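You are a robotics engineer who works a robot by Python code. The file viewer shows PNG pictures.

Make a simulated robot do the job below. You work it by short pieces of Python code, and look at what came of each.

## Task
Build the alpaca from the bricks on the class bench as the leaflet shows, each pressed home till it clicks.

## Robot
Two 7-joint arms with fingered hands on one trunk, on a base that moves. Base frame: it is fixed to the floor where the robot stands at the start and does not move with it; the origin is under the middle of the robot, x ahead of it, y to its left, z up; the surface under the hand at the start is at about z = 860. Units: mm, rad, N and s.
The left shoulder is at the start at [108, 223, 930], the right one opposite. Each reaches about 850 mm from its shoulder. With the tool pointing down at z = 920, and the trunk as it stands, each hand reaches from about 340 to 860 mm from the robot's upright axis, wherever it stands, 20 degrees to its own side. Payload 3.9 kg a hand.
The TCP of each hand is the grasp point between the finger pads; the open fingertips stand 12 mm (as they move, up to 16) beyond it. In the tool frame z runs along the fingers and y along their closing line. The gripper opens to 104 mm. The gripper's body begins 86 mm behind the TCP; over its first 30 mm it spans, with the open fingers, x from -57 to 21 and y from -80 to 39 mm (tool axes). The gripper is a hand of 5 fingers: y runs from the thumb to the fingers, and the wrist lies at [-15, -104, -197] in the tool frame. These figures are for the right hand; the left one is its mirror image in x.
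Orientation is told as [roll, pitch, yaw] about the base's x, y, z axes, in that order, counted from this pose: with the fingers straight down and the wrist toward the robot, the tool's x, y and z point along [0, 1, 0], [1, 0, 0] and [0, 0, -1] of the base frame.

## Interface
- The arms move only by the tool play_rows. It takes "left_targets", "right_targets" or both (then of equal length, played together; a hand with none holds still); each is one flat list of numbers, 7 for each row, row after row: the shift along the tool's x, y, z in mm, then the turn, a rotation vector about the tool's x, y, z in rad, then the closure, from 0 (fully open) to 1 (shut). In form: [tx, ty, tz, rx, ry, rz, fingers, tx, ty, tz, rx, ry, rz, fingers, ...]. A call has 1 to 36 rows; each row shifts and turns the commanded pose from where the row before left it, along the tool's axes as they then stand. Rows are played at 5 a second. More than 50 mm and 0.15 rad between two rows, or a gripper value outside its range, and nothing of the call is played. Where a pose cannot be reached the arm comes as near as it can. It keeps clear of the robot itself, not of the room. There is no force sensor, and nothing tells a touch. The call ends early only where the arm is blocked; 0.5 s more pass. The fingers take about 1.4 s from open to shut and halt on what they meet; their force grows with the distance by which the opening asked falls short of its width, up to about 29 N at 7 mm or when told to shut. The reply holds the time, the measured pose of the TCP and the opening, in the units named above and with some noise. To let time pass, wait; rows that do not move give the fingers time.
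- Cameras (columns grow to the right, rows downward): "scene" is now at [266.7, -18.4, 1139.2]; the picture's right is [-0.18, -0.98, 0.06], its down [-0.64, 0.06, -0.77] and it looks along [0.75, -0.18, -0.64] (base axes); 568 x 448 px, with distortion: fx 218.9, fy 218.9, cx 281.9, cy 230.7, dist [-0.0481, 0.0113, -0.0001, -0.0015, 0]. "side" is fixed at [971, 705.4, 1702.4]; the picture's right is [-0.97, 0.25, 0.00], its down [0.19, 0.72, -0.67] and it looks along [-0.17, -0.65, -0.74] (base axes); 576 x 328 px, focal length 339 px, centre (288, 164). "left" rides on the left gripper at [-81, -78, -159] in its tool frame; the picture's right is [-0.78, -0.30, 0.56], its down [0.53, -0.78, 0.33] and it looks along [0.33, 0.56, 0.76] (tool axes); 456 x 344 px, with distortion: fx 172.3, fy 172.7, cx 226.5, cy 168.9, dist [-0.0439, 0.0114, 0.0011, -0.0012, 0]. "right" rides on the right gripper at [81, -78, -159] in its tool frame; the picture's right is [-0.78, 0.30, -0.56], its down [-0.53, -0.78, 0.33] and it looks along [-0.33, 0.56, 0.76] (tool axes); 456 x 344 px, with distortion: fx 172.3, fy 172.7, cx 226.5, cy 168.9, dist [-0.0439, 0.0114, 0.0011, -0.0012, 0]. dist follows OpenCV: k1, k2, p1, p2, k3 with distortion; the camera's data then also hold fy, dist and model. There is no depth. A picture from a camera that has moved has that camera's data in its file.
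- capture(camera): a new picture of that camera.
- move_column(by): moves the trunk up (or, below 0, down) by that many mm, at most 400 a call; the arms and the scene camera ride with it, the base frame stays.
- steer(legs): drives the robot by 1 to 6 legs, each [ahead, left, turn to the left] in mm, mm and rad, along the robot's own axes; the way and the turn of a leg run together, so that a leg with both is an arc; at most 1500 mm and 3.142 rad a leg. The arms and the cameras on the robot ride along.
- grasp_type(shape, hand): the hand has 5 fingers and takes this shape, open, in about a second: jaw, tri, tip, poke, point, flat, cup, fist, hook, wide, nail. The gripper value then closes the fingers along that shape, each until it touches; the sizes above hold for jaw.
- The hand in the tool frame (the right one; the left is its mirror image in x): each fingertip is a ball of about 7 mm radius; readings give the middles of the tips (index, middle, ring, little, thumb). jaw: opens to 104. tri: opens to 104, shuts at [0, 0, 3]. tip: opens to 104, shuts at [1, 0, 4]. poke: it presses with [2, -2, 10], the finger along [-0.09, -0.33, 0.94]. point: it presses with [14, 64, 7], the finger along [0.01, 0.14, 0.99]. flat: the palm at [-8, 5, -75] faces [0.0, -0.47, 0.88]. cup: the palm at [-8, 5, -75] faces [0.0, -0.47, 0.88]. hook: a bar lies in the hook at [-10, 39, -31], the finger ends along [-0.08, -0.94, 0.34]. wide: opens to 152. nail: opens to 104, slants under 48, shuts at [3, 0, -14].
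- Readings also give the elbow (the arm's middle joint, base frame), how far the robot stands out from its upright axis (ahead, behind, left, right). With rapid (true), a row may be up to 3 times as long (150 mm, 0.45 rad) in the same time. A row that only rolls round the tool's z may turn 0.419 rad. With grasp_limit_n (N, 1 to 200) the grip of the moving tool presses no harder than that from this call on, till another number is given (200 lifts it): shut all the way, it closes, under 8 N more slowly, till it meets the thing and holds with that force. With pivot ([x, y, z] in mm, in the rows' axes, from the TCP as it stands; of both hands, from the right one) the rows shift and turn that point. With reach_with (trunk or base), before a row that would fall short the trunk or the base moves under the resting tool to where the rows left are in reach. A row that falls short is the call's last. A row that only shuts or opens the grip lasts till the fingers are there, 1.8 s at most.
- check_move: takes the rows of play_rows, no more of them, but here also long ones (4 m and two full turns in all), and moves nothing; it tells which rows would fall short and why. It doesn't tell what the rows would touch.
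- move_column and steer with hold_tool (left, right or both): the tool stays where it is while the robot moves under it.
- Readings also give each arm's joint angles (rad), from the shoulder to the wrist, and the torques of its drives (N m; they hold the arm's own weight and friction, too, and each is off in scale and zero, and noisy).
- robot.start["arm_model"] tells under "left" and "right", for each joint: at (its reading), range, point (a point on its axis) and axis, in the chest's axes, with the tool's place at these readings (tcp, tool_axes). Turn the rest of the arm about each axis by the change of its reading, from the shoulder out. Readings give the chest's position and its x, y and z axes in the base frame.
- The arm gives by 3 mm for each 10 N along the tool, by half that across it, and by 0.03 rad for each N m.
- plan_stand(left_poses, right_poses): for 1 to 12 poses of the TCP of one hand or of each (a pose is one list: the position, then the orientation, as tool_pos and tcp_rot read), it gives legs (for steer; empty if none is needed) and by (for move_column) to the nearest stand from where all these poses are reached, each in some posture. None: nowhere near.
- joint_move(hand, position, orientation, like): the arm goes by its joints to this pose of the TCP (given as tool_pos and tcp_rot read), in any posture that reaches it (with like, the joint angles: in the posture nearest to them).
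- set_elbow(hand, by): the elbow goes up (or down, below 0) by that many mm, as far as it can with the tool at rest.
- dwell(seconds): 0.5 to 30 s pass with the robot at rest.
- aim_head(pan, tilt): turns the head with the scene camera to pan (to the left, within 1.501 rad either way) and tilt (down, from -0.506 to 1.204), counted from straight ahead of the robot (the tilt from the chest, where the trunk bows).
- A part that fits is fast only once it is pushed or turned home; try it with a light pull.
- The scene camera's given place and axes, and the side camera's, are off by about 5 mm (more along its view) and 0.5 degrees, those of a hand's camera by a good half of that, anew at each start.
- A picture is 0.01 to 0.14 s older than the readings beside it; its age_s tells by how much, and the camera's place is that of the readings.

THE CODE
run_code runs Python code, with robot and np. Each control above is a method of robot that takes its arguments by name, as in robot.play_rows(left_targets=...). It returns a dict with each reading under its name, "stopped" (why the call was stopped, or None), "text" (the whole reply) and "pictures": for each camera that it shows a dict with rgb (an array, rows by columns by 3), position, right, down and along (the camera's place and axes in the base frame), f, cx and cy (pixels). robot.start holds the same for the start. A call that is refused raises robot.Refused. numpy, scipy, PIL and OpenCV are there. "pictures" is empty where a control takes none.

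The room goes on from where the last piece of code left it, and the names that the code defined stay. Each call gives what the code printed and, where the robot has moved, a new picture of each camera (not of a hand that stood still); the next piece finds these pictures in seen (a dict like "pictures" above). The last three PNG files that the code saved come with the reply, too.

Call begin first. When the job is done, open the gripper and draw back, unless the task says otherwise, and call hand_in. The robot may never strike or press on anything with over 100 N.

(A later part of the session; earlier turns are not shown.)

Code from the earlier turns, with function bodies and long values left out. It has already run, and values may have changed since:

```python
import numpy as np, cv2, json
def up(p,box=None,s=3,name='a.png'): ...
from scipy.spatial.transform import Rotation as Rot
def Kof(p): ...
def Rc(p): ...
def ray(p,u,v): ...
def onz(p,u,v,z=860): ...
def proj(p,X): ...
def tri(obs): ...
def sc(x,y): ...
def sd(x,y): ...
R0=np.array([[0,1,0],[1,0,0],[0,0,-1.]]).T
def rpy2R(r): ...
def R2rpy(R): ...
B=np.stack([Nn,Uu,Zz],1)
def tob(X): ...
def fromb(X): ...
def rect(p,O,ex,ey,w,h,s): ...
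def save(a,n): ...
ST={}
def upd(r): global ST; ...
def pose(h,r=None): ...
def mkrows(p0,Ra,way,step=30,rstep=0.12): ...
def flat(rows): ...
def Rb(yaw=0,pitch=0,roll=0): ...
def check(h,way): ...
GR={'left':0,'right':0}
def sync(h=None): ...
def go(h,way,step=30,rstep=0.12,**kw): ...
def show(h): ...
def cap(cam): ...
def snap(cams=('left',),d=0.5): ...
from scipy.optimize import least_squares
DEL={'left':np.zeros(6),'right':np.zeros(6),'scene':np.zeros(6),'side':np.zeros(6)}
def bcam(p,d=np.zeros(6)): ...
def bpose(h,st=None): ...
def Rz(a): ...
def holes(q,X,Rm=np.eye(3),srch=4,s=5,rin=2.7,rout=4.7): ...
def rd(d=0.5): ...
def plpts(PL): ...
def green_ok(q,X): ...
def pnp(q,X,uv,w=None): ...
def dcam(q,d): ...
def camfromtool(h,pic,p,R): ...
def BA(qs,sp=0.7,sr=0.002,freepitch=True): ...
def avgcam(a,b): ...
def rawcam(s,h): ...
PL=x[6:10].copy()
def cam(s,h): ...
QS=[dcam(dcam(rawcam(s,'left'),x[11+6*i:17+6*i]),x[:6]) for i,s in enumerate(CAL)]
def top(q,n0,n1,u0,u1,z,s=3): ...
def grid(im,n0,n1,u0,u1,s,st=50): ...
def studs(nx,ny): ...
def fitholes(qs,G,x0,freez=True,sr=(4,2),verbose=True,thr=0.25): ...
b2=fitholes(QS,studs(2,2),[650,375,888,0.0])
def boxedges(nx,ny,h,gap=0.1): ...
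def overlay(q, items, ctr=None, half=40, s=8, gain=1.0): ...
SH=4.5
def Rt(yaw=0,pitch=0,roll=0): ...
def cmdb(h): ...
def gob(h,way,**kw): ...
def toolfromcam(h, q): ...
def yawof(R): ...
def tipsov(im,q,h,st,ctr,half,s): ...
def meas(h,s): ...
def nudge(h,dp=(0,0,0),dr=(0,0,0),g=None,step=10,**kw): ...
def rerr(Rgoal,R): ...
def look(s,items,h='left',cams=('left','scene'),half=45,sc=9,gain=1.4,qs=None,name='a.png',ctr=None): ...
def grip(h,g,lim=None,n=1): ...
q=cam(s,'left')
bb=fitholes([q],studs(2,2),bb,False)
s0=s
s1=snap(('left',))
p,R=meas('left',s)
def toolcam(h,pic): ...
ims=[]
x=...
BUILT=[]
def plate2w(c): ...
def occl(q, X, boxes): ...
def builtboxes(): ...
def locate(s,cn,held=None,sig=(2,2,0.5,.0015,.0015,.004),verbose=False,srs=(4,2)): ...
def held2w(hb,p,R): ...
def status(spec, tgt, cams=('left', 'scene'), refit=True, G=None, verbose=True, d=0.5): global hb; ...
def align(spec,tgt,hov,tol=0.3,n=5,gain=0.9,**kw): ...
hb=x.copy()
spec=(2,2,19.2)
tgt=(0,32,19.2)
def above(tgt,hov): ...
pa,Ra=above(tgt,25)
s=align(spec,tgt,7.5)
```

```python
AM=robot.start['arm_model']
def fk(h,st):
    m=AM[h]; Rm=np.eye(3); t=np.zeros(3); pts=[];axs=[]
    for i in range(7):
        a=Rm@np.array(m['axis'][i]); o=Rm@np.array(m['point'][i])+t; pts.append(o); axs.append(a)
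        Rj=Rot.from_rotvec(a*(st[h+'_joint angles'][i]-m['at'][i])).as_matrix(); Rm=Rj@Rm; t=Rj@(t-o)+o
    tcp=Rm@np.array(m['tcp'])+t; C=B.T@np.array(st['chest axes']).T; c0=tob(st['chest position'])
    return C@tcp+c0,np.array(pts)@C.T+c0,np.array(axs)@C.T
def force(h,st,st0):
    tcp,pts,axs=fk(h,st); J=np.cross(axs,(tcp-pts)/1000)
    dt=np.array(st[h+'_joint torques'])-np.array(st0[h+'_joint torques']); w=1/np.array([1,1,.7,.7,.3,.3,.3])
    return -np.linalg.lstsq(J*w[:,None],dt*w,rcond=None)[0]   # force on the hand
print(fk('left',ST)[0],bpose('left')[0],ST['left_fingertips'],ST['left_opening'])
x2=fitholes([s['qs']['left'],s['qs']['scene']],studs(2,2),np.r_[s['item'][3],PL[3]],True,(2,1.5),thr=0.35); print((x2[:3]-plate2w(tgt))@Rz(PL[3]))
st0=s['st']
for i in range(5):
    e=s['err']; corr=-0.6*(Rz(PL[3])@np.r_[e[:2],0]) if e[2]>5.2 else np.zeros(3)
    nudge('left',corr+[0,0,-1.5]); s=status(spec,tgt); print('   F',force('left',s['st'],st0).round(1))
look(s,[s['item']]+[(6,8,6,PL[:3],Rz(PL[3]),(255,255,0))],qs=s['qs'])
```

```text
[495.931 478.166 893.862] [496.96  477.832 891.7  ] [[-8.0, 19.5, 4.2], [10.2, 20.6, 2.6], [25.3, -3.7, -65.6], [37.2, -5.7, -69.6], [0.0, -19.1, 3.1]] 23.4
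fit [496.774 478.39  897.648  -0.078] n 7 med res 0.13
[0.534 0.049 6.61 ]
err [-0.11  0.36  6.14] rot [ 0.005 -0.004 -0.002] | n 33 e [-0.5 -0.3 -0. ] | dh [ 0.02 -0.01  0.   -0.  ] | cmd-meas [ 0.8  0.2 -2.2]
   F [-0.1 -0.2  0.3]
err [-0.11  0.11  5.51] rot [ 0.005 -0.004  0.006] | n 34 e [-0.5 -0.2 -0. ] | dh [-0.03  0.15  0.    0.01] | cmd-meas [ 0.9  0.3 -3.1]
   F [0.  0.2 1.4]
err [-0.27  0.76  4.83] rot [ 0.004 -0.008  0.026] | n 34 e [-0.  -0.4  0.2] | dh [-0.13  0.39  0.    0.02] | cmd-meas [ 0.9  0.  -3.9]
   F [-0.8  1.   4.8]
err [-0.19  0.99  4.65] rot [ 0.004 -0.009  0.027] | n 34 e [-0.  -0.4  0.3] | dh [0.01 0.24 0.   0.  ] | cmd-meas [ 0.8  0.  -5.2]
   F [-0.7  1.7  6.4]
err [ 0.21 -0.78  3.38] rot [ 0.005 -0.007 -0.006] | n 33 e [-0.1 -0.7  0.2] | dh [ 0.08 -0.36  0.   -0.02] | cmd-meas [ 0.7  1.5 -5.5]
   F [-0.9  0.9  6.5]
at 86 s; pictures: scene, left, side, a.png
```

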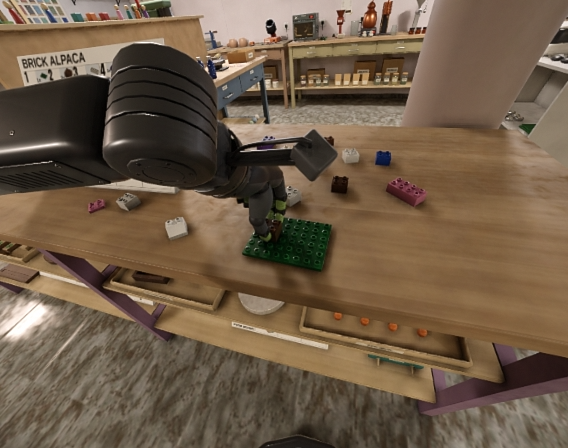

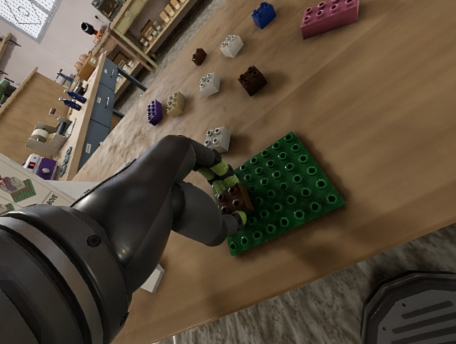

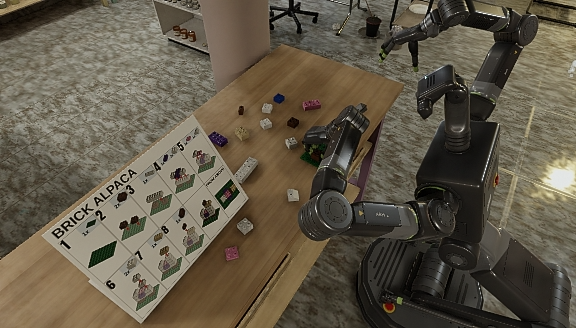

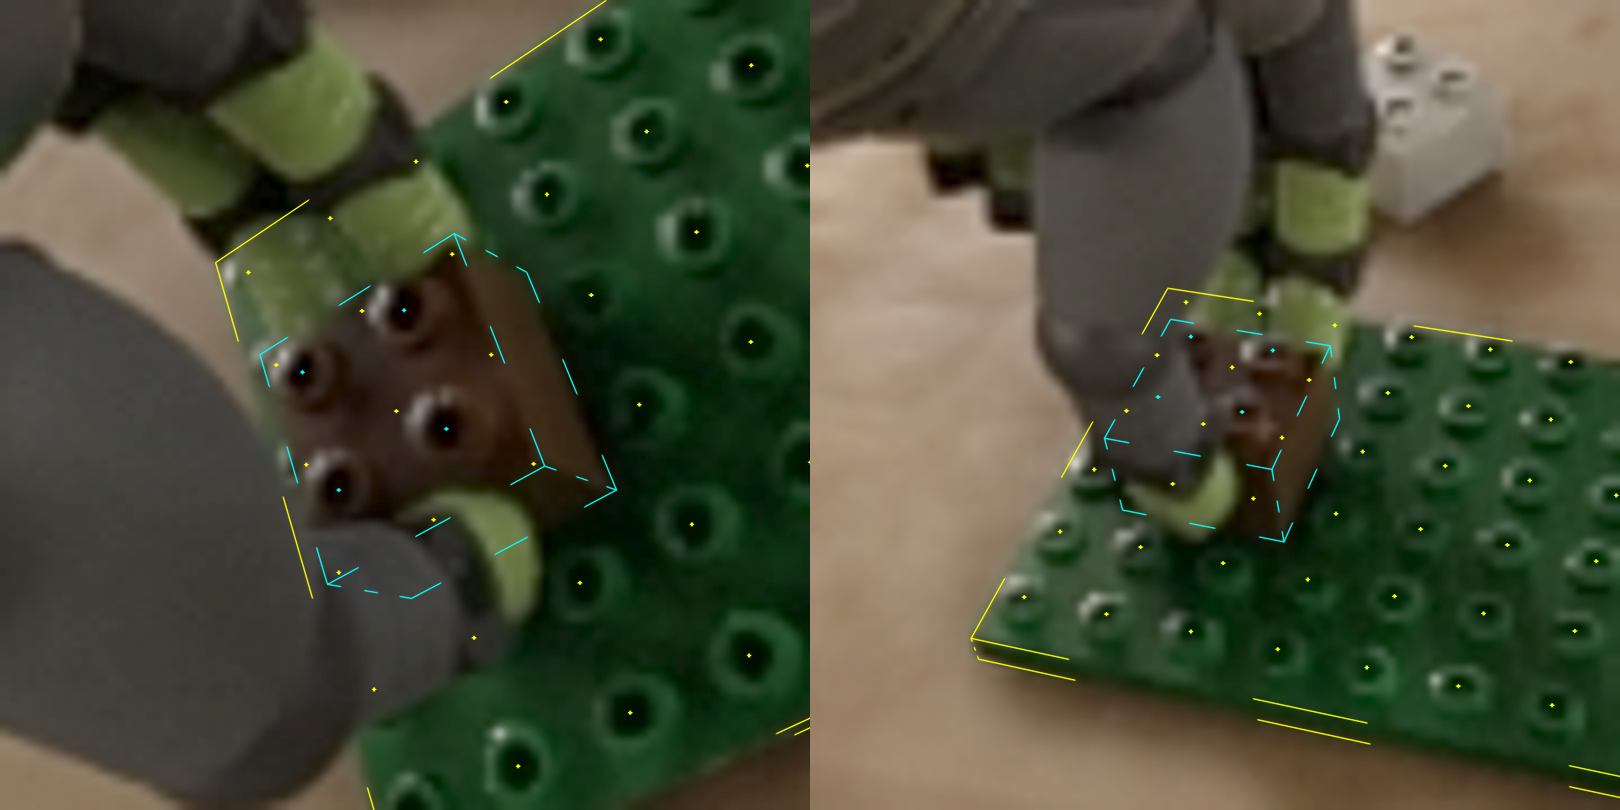

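```python
for i in range(4):
    nudge('left',[0,0,-2]); s=status(spec,tgt); print('   F',force('left',s['st'],st0).round(1),ST['left_opening'])
x2=fitholes([s['qs']['left'],s['qs']['scene']],studs(2,2),np.r_[s['item'][3],PL[3]],True,(2,1.5),thr=0.35); print((x2[:3]-plate2w(tgt))@Rz(PL[3]))
look(s,[(*spec,plate2w(tgt),Rz(PL[3]))],qs=s['qs'])
```

```text
err [ 0.29 -0.78  2.85] rot [ 0.004 -0.009  0.004] | n 33 e [ 0.1 -1.4  0.4] | dh [0.13 0.05 0.   0.01] | cmd-meas [ 0.7  1.5 -6.9]
   F [-1.3  0.2  9.6] 23.4
err [ 0.44 -0.61  0.98] rot [ 0.005 -0.008  0.002] | n 34 e [-0.5 -2.1  0.7] | dh [-0.   -0.01  0.   -0.  ] | cmd-meas [ 0.6  1.4 -7.1]
   F [-2.7 -0.  10.3] 23.3
err [ 0.06 -0.01  0.34] rot [ 0.002 -0.01   0.006] | n 34 e [-0.9 -1.5  0.2] | dh [-0.38  0.4   0.    0.  ] | cmd-meas [ 0.5  1.2 -8.4]
   F [-3.4  0.4 13.2] 23.3
err [ 0.07  0.03 -0.23] rot [ 0.002 -0.012  0.005] | n 34 e [-0.9 -1.5  0.1] | dh [-0.23  0.26  0.   -0.  ] | cmd-meas [ 0.3  1.4 -9.9]
   F [-3.7  1.7 15.5] 23.8
fit [495.648 477.811 892.066  -0.072] n 5 med res 0.01
[-0.543 -0.617  1.028]
at 90 s; pictures: scene, left, side, a.png
```

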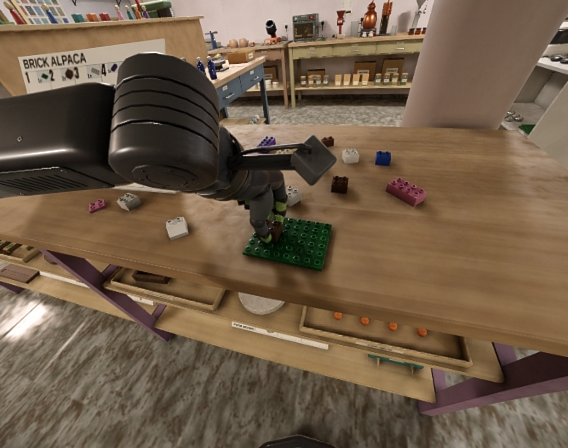

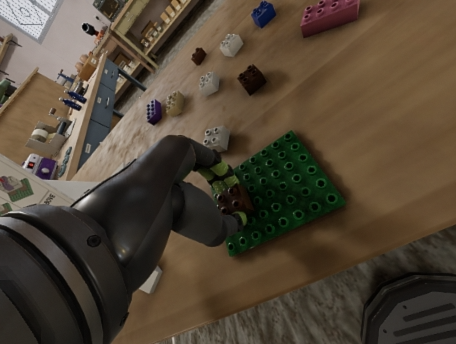

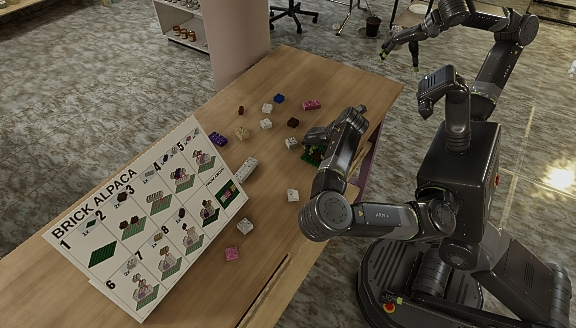

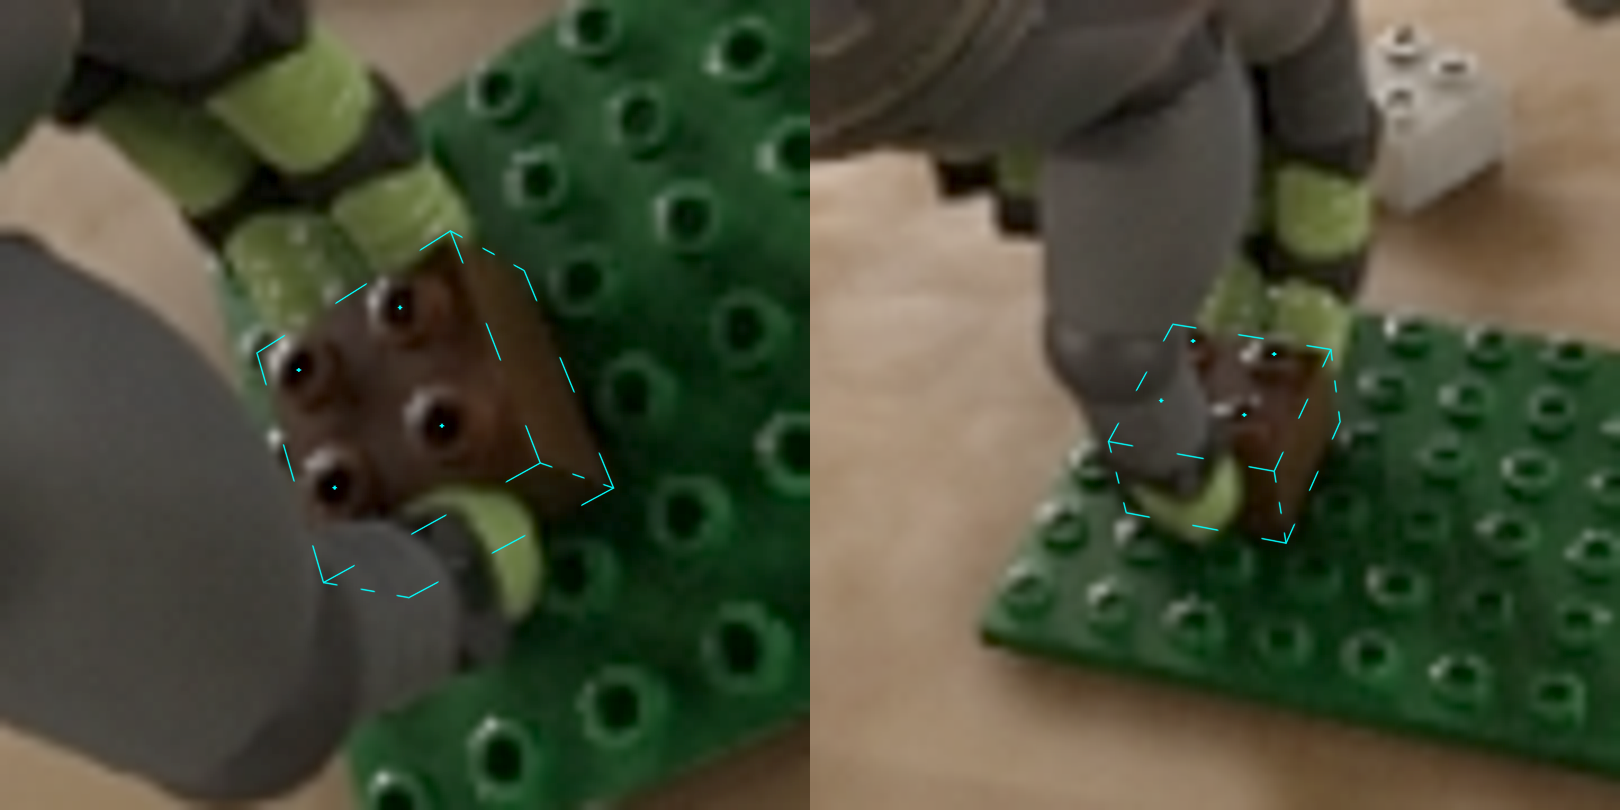

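```python
for i in range(2):
    nudge('left',[0,0,-2.5]); s=status(spec,tgt); print('   F',force('left',s['st'],st0).round(1),ST['left_opening'])
nudge('left',[0,0,11.5],step=4); s=status(spec,tgt); print('   F',force('left',s['st'],st0).round(1),ST['left_opening'])
grip('left',0.55); nudge('left',[0,0,40],step=10)
BUILT.append((2,2,19.2,0,32,19.2))
def inspect(ztop,views=None,cn='left'):
    out=[]
    for yaw,pi,ro,off in views or [(0,0,0,[-50,0,40]),(0.6,-0.3,0,[-50,40,50]),(-0.3,0,0.0,[-100,60,40])]:
        R=Rt(PL[3]+yaw,pi,ro); p=plate2w([0,0,ztop])-R@np.array(off,float); p[2]=max(p[2],PL[2]+ztop+35)
        gob('left',[(p,R,GR['left'])]); s=snap(('left',)); s['q']=locate(s,'left',sig=(3,3,.6,.0015,.0015,.01),verbose=True)[0]; out.append(s)
    s=snap(('scene',)); s['q']=locate(s,'scene',sig=(3,3,1,.002,.002,.01),verbose=True)[0]; out.append(s)
    return out
def seat(I,G,c,thr=0.3):
    x=fitholes([s['q'] for s in I],G,np.r_[plate2w(c),PL[3]],True,(3,1.5),False,thr); print('seat',c,((x[:3]-plate2w(c))@Rz(PL[3])).round(2),round(x[3]-PL[3],3))
I=inspect(19.2); seat(I,studs(2,2),tgt)
save(np.hstack([overlay(s['q'],builtboxes()[::-1],None,24,9,1.5) for s in I]),'a.png')
```

```text
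err [ 0.24  0.18 -0.41] rot [ 0.001 -0.014  0.   ] | n 34 e [-1.  -0.7  0.3] | dh [ 0.23  0.09  0.   -0.  ] | cmd-meas [  0.3   1.3 -12.2]
   F [-3.7  1.3 19.8] 23.9
err [ 0.26  0.2  -0.59] rot [ 0.001 -0.016 -0.002] | n 33 e [-1.1 -0.7  0.5] | dh [-0.03  0.23  0.   -0.  ] | cmd-meas [  0.3   1.6 -14.5]
   F [-3.9  2.6 22.8] 23.8
err [-0.07 -0.12  0.42] rot [ 0.004 -0.008  0.007] | n 34 e [-1.2 -0.9 -0.1] | dh [-0.2  -0.53  0.    0.01] | cmd-meas [ 0.5  1.3 -4. ]
   F [-0.4  1.2  6.1] 23.6
left studs 39 inl 39 e [ 0.583 -1.331 -0.049] [ -0.224   0.48  -17.523]
left studs 28 inl 28 e [ 0.381 -0.339 -0.048] [  0.792  -0.361 -18.279]
left studs 39 inl 39 e [ 0.476 -0.958 -0.315] [ -0.915   1.079 -19.899]
scene studs 30 inl 30 e [ 0.301 -0.907  0.077] [ -0.08    0.515 -18.065]
seat (0, 32, 19.2) [ 0.12 -0.11  0.05] 0.007
at 103 s; pictures: scene, left, side, a.png
```

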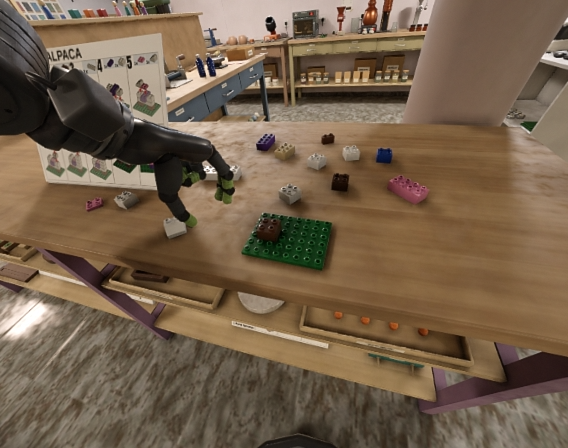

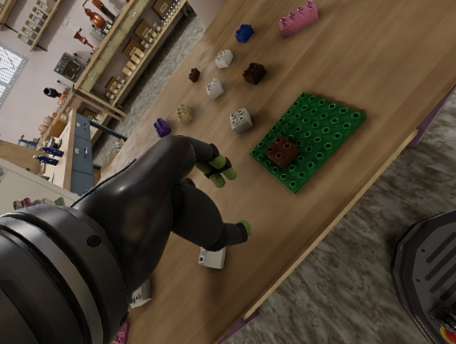

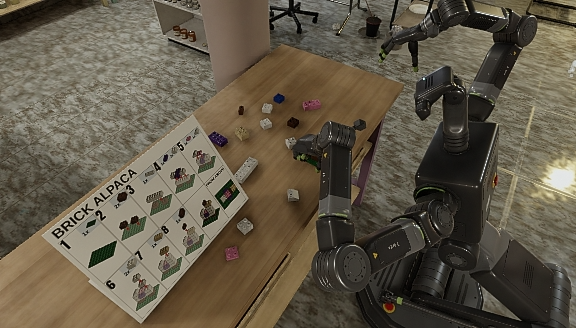

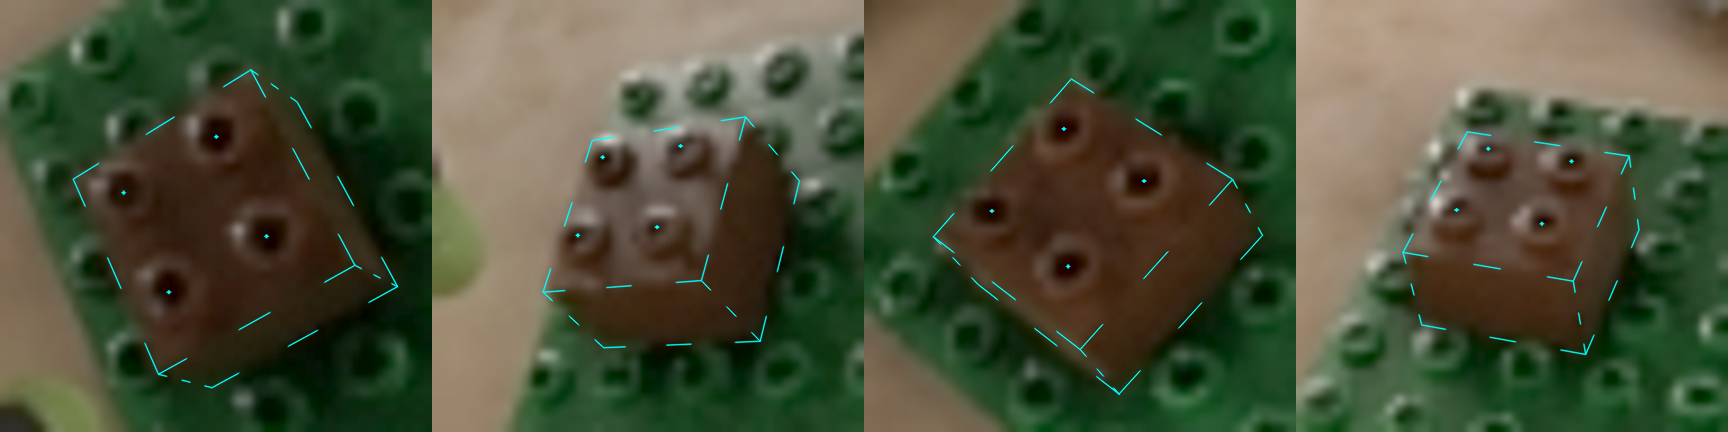

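```python
def updplate(I):
    global PL
    E=[]
    for s in I:
        cn='left' if 'left' in s else 'scene'
        q,e,n=locate(s,cn,sig=(4,4,.6,.0015,.0015,.03))
        if n>=8: E.append(e)
    e=np.mean(E,0); PL=PL+np.array([-e[0],-e[1],0,-e[5]]); print('plate',PL,'moved',-e[:2].round(1),-e[5].round(3))
updplate(I)
ZS=884.6   # stud tops of a brick on the bench
def approach(b,spec,gz=-6.5,g=0.5,off=(0,0),G=None,zsafe=950,fitsr=(5,2)):
    # b: x,y,z(stud top),yaw with the brick's x along the closing line; TCP goes to stud top+gz, off in brick frame
    G=studs(*spec[:2]) if G is None else G
    p0,Ra=cmdb('left'); b=np.array(b,float)
    tg=lambda b:b[:3]+Rz(b[3])@np.array([off[0],off[1],gz])
    zs=max(zsafe,p0[2])
    gob('left',[(np.r_[p0[:2],zs],Ra,GR['left']),(np.r_[tg(b)[:2],zs],Rt(b[3]),g),(tg(b)+[0,0,38],Rt(b[3]),g,15)])
    s=snap(); p,R=meas('left',s); b=fitholes([cam(s,'left')],G,b,False,fitsr)
    nudge('left',tg(b)+[0,0,24]-p,rerr(Rt(b[3]),R))
    s=snap(); p,R=meas('left',s); b=fitholes([cam(s,'left')],G,b,False,(3,1.5)); print('over',(p-tg(b)).round(1),yawof(R).round(3))
    s['b']=b; s['tg']=tg(b); s['p']=p; s['R']=R; s['G']=G; s['tgf']=tg; s['spec']=spec
    return s
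def descend(s):
    b,G,tg,spec=s['b'],s['G'],s['tgf'],s['spec']
    nudge('left',tg(b)-s['p']+[0,0,1.0],rerr(Rt(b[3]),s['R']),step=6)
    for i in range(3):
        s=snap(('left','scene')); p,R=meas('left',s); b=fitholes([cam(s,'left')],G,b,False,(3,1.5),False); e=p-tg(b); print('at',e.round(1),(yawof(R)-[0,0,b[3]]).round(3))
        if np.hypot(*e[:2])<1.0 and abs(e[2])<0.7: break
        if i<2: nudge('left',-0.9*e)
    s.update(b=b,G=G,p=p,R=R,spec=spec); look(s,[(*spec,b[:3],Rz(b[3]))]); return s
def take(s,g1=0.62,lim=200,lift=45):
    global hb
    p,R,b,G,spec=s['p'],s['R'],s['b'],s['G'],s['spec']; Rw=R@R0.T
    hb=np.r_[(b[:3]-p)@Rw,b[3]-yawof(R)[2]]; print('hb',hb)
    grip('left',g1); grip('left',1.0,min(12,lim)); sa=snap(); grip('left',1.0,lim,2); sb=snap()
    nudge('left',(0,0,10),step=4); nudge('left',(0,0,lift-10),step=12); sc_=snap(); ims=[]
    for ss in (sa,sb,sc_):
        qt=toolcam('left',ss['left']); hb=fitholes([qt],G,hb,False); ims.append(overlay(qt,[(*spec,hb[:3],Rz(hb[3]))],None,35,8,1.4))
    print(ST['left_opening'],ST['left_fingertips']); save(np.hstack(ims),'b.png')
s=approach(np.r_[b2[:2],ZS,b2[3]],(2,2,19.2)); s=descend(s)
```

```text
plate [493.272 447.368 871.838  -0.06 ] moved [-0.4  0.9] 0.019
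fit [654.347 374.555 884.6    -0.045] n 4 med res 0.05
fit [654.739 373.883 884.6    -0.039] n 4 med res 0.05
over [-0.8 -0.2 24. ] [-0.006 -0.001 -0.042]
at [-0.5 -0.6 -1.4] [0.004 0.    0.002]
at [-0.2 -1.   1.5] [0.004 0.    0.004]
at [-0.7 -0.1  0.1] [ 0.004 -0.    -0.004]
at 111 s; pictures: scene, left, side, a.png
```

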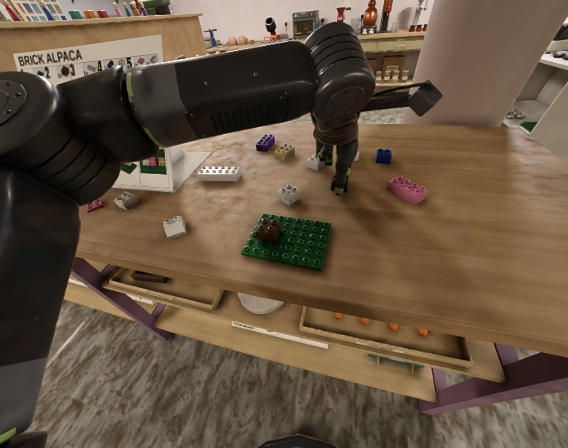

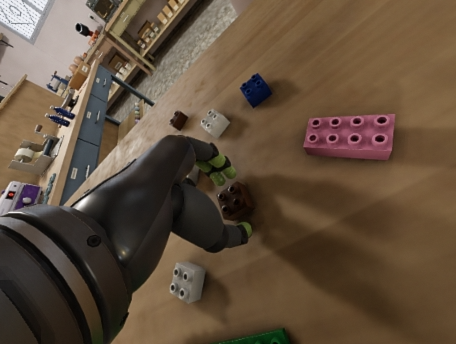

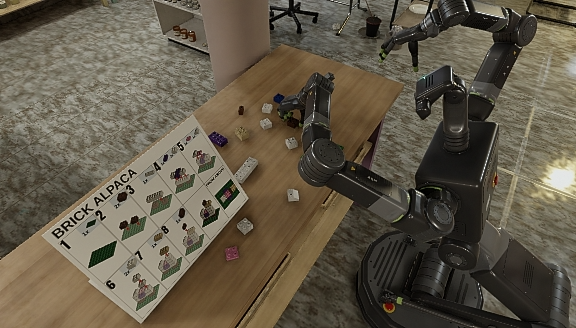

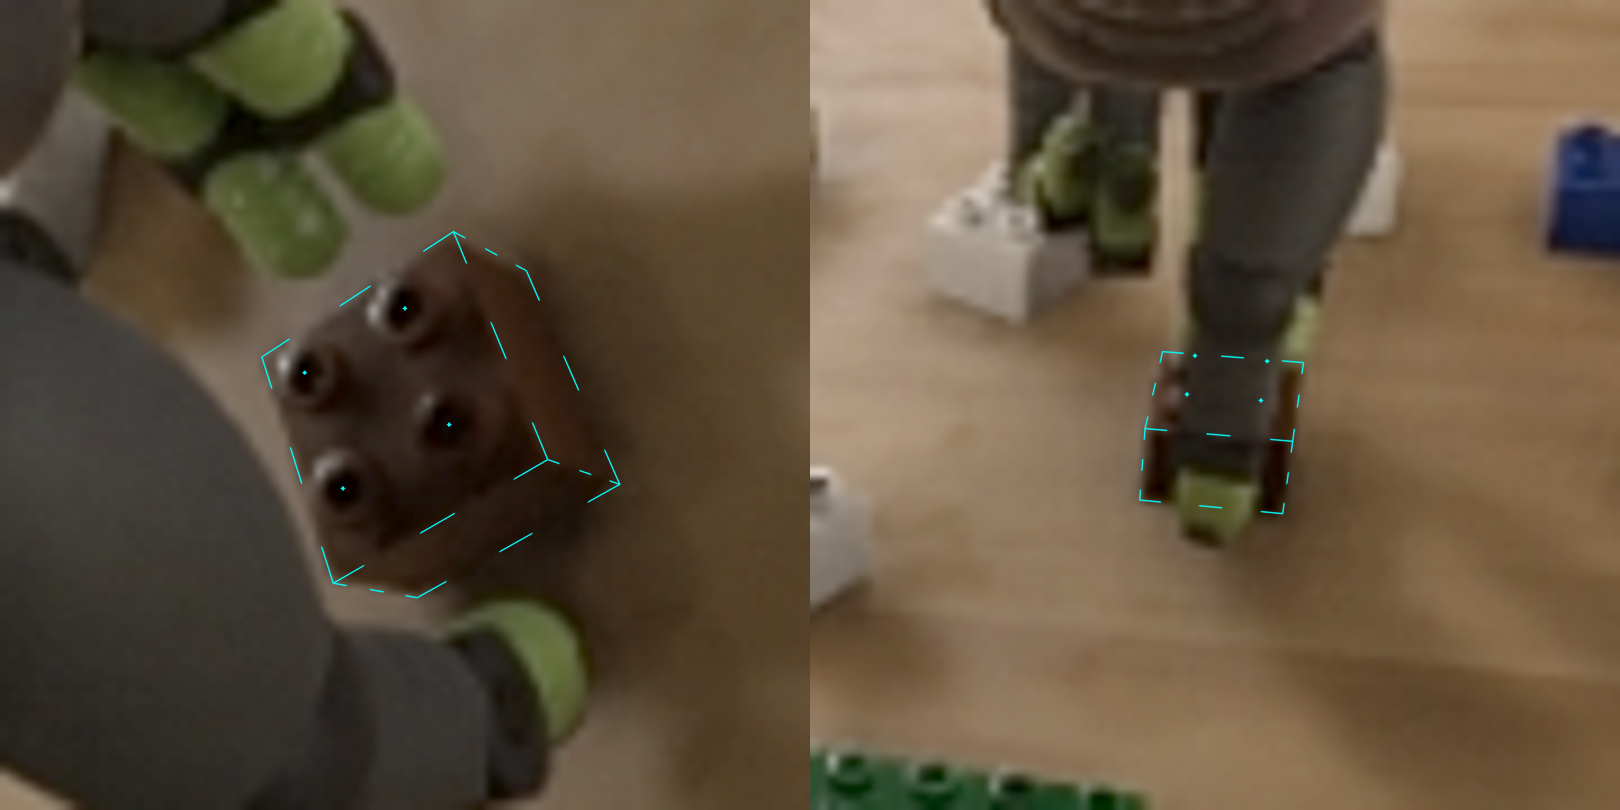

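```python
take(s)
spec=(2,2,19.2); tgt=(0,-32,19.2)
def carry(spec,tgt,hov=7.5,zc=None,**kw):
    pa,Ra=above(tgt,25); p0,R0_=cmdb('left'); z=max(pa[2],p0[2],zc or 0)
    gob('left',[(np.r_[p0[:2],z],R0_,1),(np.r_[pa[:2],z],Ra,1),(pa,Ra,1)],step=20,rstep=0.08)
    s=align(spec,tgt,14,tol=0.8,n=3,**kw); s=align(spec,tgt,hov,**kw)
    look(s,[s['item']],qs=s['qs']); return s
s=carry(spec,tgt)
```

```text
hb [0.701 0.158 6.418 0.004]
fit [-0.997  0.355  6.418  0.033] n 4 med res 0.08
fit [-0.915 -0.126  6.418  0.007] n 4 med res 0.03
fit [-0.922 -0.19   6.418  0.004] n 4 med res 0.06
22.0 [[-9.2, 19.3, 3.7], [8.6, 18.8, 3.9], [25.4, -4.3, -65.0], [36.6, -4.9, -69.7], [0.5, -20.8, 2.9]]
err [ 0.5   1.58 27.05] rot [-0.     0.001  0.034] | n 19 e [ 0.2  0.7 -0.8] | dh [0.18 0.05 0.   0.03] | cmd-meas [-0.4 -1.5 -2. ]
err [-0.26 -1.01 15.53] rot [0.002 0.001 0.004] | n 16 e [-0.3  0.1  0. ] | dh [ 0.03 -0.03  0.   -0.  ] | cmd-meas [-0.  -0.4 -2.3]
err [ 0.2   0.16 14.5 ] rot [-0.008 -0.    -0.008] | n 17 e [-0.7 -0.5 -0.8] | dh [-0.02 -0.01  0.   -0.  ] | cmd-meas [-0.3 -0.6 -2.6]
err [ 0.26  0.2  14.51] rot [-0.008  0.    -0.01 ] | n 17 e [-0.7 -0.5 -0.9] | dh [ 0.05  0.    0.   -0.  ] | cmd-meas [-0.3 -0.6 -2.6]
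err [-0.74 -0.57  8.02] rot [ 0.004 -0.004 -0.007] | n 15 e [ 0.1 -0.4  0. ] | dh [-0.12 -0.16  0.   -0.01] | cmd-meas [ 0.3 -0.3 -2.5]
err [-0.29 -0.3   7.08] rot [ 0.003  0.004 -0.018] | n 16 e [-0.6 -0.6 -0.7] | dh [-0.03 -0.14  0.   -0.02] | cmd-meas [ 0.6 -0.2 -2. ]
err [0.25 0.48 7.9 ] rot [ 0.004 -0.001  0.005] | n 14 e [-0.4  1.   0.1] | dh [-0.07 -0.04  0.    0.01] | cmd-meas [ 0.2 -0.7 -2.4]
err [-0.02  0.32  6.99] rot [-0.003 -0.004 -0.007] | n 15 e [-1.2  0.4 -0.5] | dh [ 0.03 -0.    0.   -0.  ] | cmd-meas [ 0.2 -1.  -1.9]
at 128 s; pictures: scene, left, side, b.png, a.png
```

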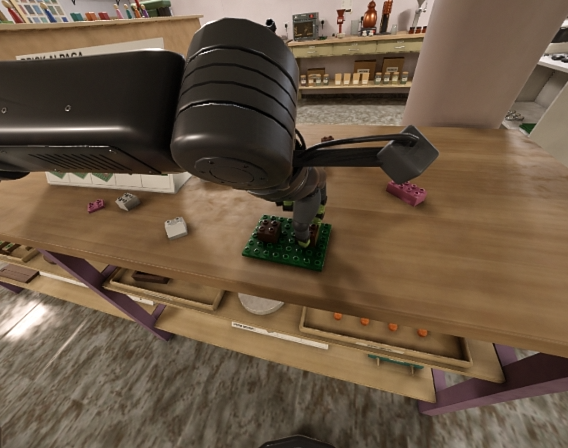

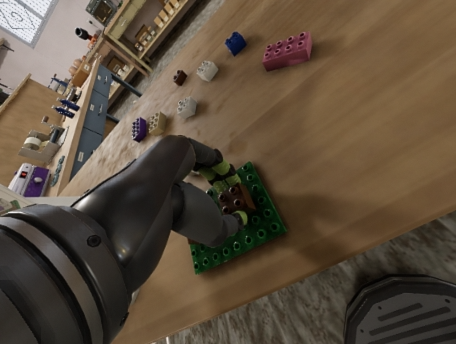

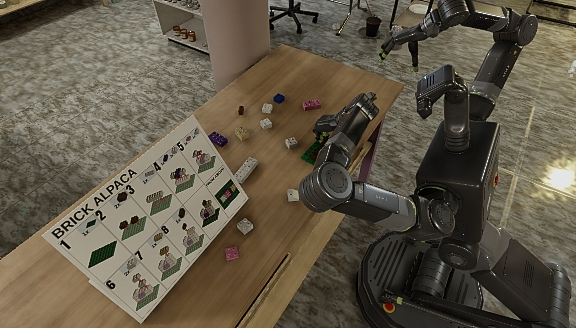

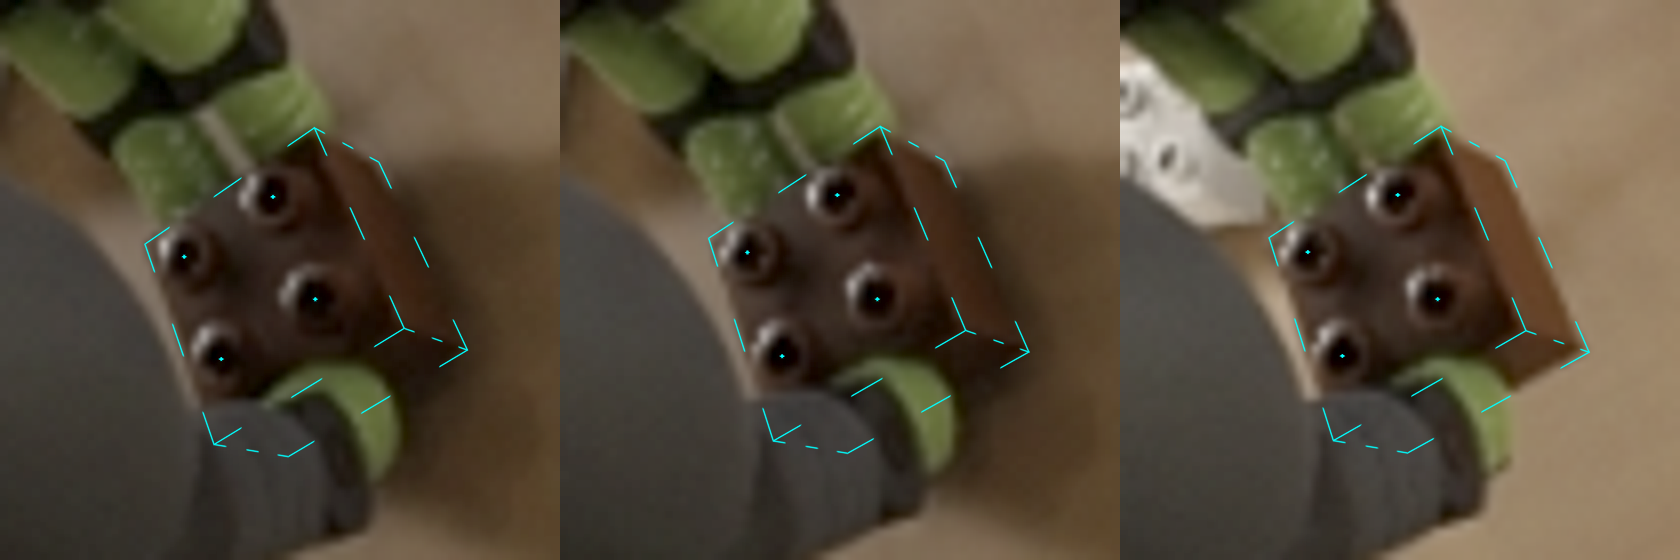

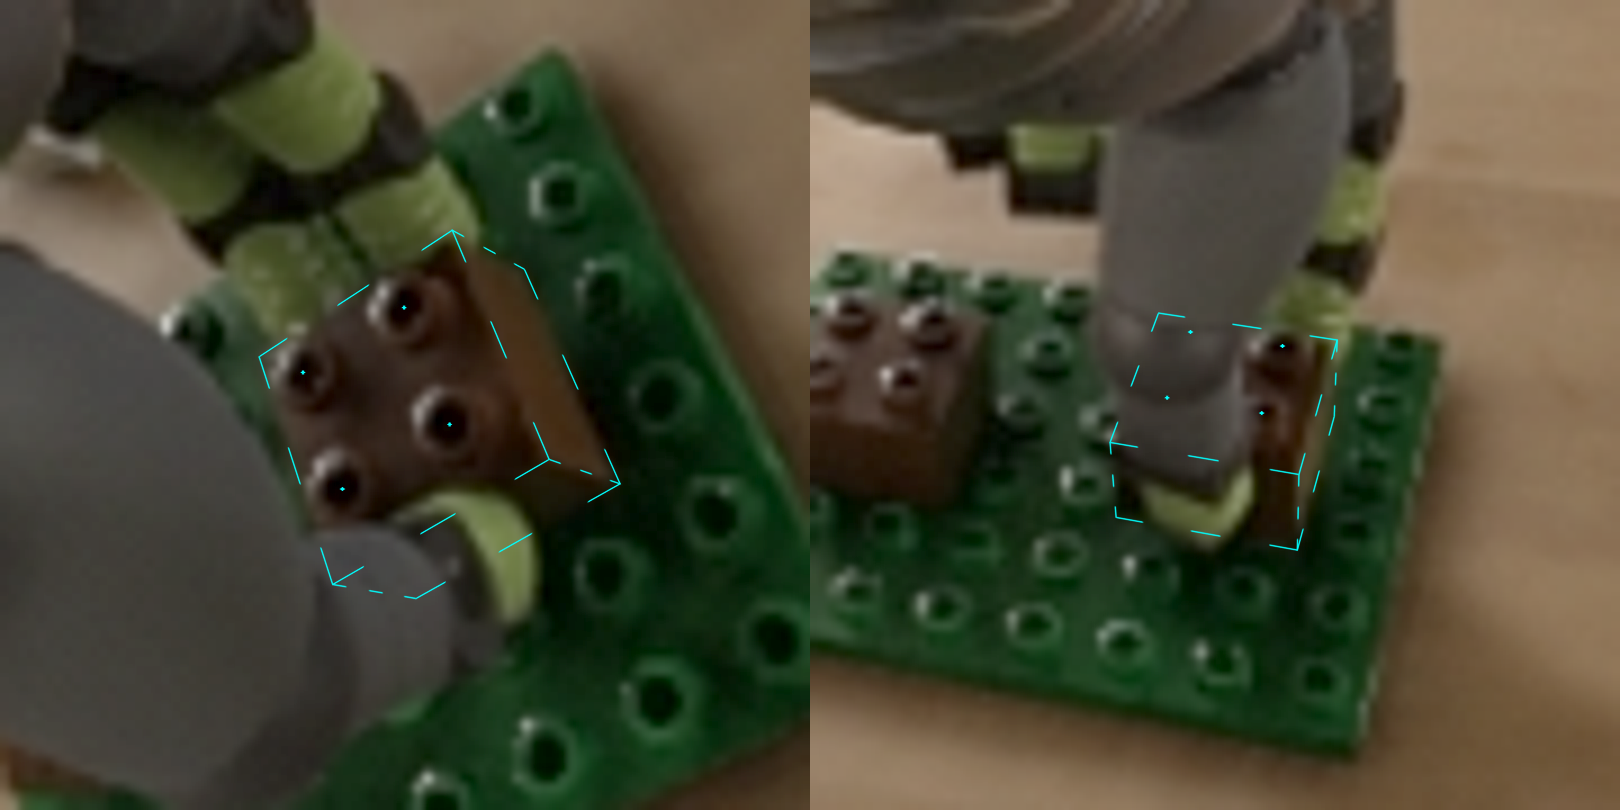

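```python
def press(s,spec,tgt,Fmax=22,maxn=16,maxgive=15,**kw):
    global st0,give0
    st0=s['st']; give0=(cmdb('left')[0]-s['p'])[2]; F=np.zeros(3); give=0
    for i in range(maxn):
        e=s['err']; corr=-0.6*(Rz(PL[3])@np.r_[e[:2],0]) if (e[2]>4.2 and give<3.5) else np.zeros(3)
        nudge('left',corr+[0,0,-1.5 if give<3 else -2.2]); s=status(spec,tgt,verbose=False,**kw); F=force('left',s['st'],st0); give=give0-(cmdb('left')[0]-s['p'])[2]
        print('err',s['err'].round(2),'rot',s['re'].round(3),'F',F.round(1),'give %.1f'%give,'hb',hb.round(2))
        if F[2]>Fmax or give>maxgive: break
        if np.hypot(*s['err'][:2])>2.2: print('OFF'); break
        if give>7 and s['err'][2]>4.0: print('NOT ENTERING'); break
    s['give']=give; look(s,[(*spec,plate2w(tgt),Rz(PL[3]))],qs=s['qs']); return s
def release(s,g=0.55,up_=40):
    nudge('left',[0,0,max(s['give']-1.0,0)],step=4); rd(); grip('left',g); nudge('left',[0,0,12],step=5); nudge('left',[0,0,up_-12],step=15)
s=press(s,spec,tgt)
```

```text
err [-0.17  0.5   4.41] rot [-0.003 -0.003  0.008] F [ 0.8 -0.  -1. ] give -1.1 hb [-0.88 -0.26  6.42  0.02]
err [-0.09 -0.25  3.47] rot [-0.002 -0.003  0.005] F [ 0.5  0.6 -0. ] give -0.5 hb [-0.81 -0.29  6.42  0.02]
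err [0.11 0.34 3.08] rot [-0.003 -0.003  0.008] F [ 0.5 -0.4  1.4] give 0.6 hb [-0.84 -0.24  6.42  0.03]
err [0.11 0.33 2.96] rot [-0.004 -0.005  0.009] F [ 1.  -0.3  3.3] give 2.0 hb [-0.72 -0.15  6.42  0.03]
err [0.34 0.52 2.24] rot [-0.005 -0.006  0.009] F [-1.   0.   7.7] give 2.7 hb [-0.77 -0.03  6.42  0.03]
err [0.37 0.45 2.15] rot [-0.006 -0.007  0.01 ] F [0.5 0.5 7.5] give 4.2 hb [-0.57 -0.07  6.42  0.03]
err [0.39 0.53 0.27] rot [-0.006 -0.006  0.002] F [-0.8 -1.   7.8] give 4.5 hb [-0.53 -0.15  6.42  0.02]
err [ 0.49  0.51 -0.78] rot [-0.007 -0.006  0.009] F [-2.4  0.  10.2] give 5.6 hb [-0.61 -0.1   6.42  0.03]
err [ 0.48  0.55 -1.12] rot [-0.008 -0.01   0.011] F [-1.8 -0.4 14.7] give 7.5 hb [-0.63 -0.03  6.42  0.03]
err [ 0.61  0.75 -1.5 ] rot [-0.008 -0.014 -0.003] F [-0.1  1.6 18.2] give 9.3 hb [-0.33  0.24  6.42  0.01]
err [ 0.6   0.73 -1.57] rot [-0.008 -0.015 -0.003] F [ 0.2  2.2 20.1] give 11.4 hb [-0.28  0.36  6.42  0.01]
err [ 0.65  1.03 -1.74] rot [-0.01  -0.017  0.01 ] F [-0.2  2.5 24.4] give 13.5 hb [-0.18  0.75  6.42  0.03]
at 140 s; pictures: scene, left, side, a.png
```

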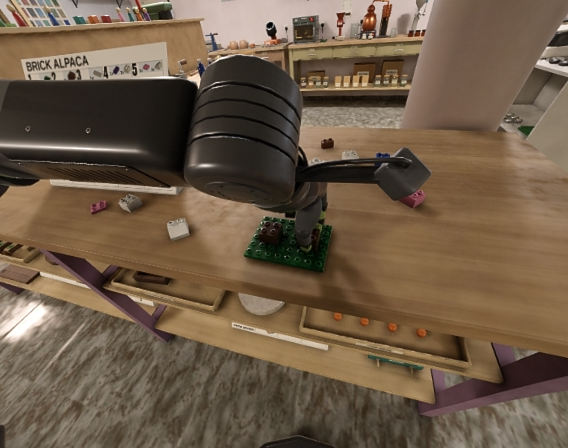

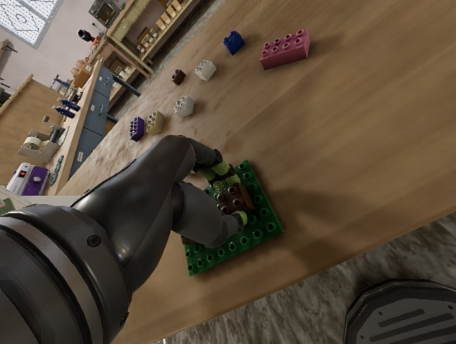

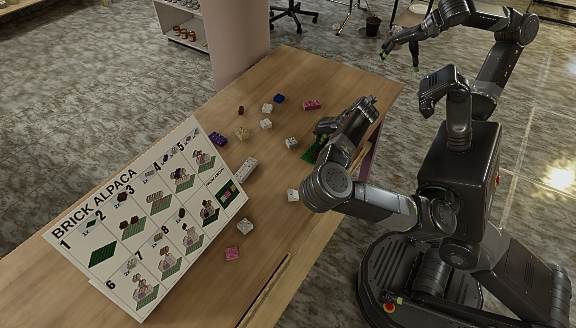

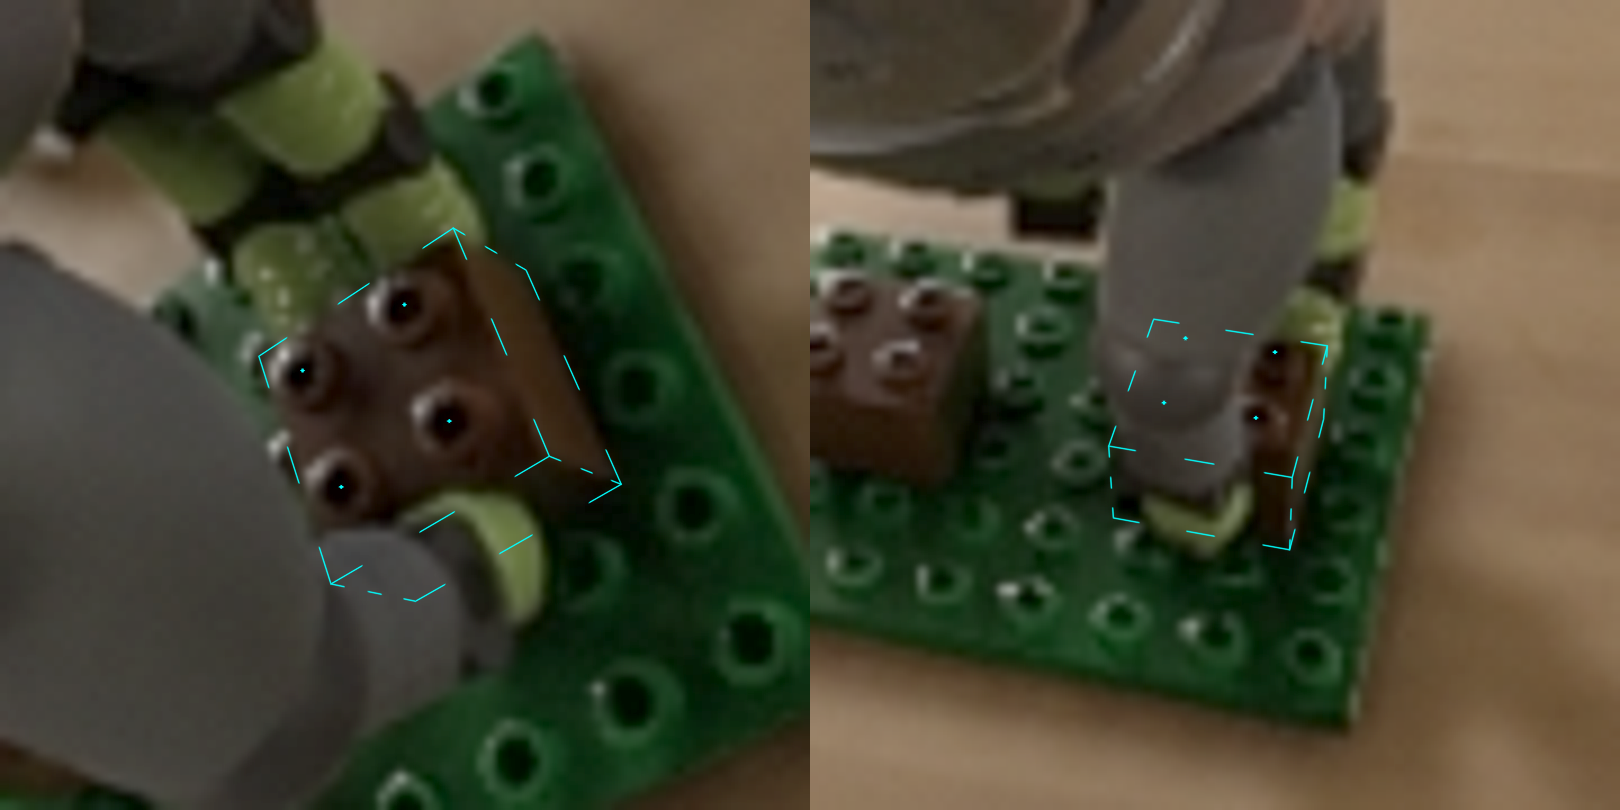

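```python
release(s); BUILT.append((2,2,19.2,0,-32,19.2))
I=inspect(19.2); seat(I,studs(2,2),(0,32,19.2)); seat(I,studs(2,2),tgt); updplate(I)
gob('left',[(np.array([600,590,985.]),Rt(0.15,-0.2),0.55)]); sv=snap(); qv=cam(sv,'left')
gob('left',[(np.array([680,540,985.]),Rt(0.15,-0.2),0.55)]); sv2=snap(); qv2=cam(sv2,'left')
save(grid(top(qv2,550,900,230,730,ZS,2.5),550,900,230,730,2.5),'a.png')
save(grid(top(QS[3],550,900,230,730,ZS,2.5),550,900,230,730,2.5),'b.png')
```

```text
left studs 33 inl 33 e [-0.48   2.163  0.59 ] [ -0.002   0.882 -13.241]
left studs 18 inl 18 e [-0.83   1.634  0.191] [  0.124  -0.121 -15.064]
left studs 30 inl 29 e [-0.853  1.848  0.443] [ -0.492   0.858 -16.469]
scene studs 18 inl 18 e [-0.523  2.283 -0.455] [  0.396   0.625 -11.215]
seat (0, 32, 19.2) [ 0.05  0.03 -0.1 ] -0.002
seat (0, -32, 19.2) [ 0.14  0.08 -0.26] 0.001
plate [493.93  445.398 871.838  -0.046] moved [ 0.7 -2. ] 0.015
at 157 s; pictures: scene, left, side, a.png, b.png
```

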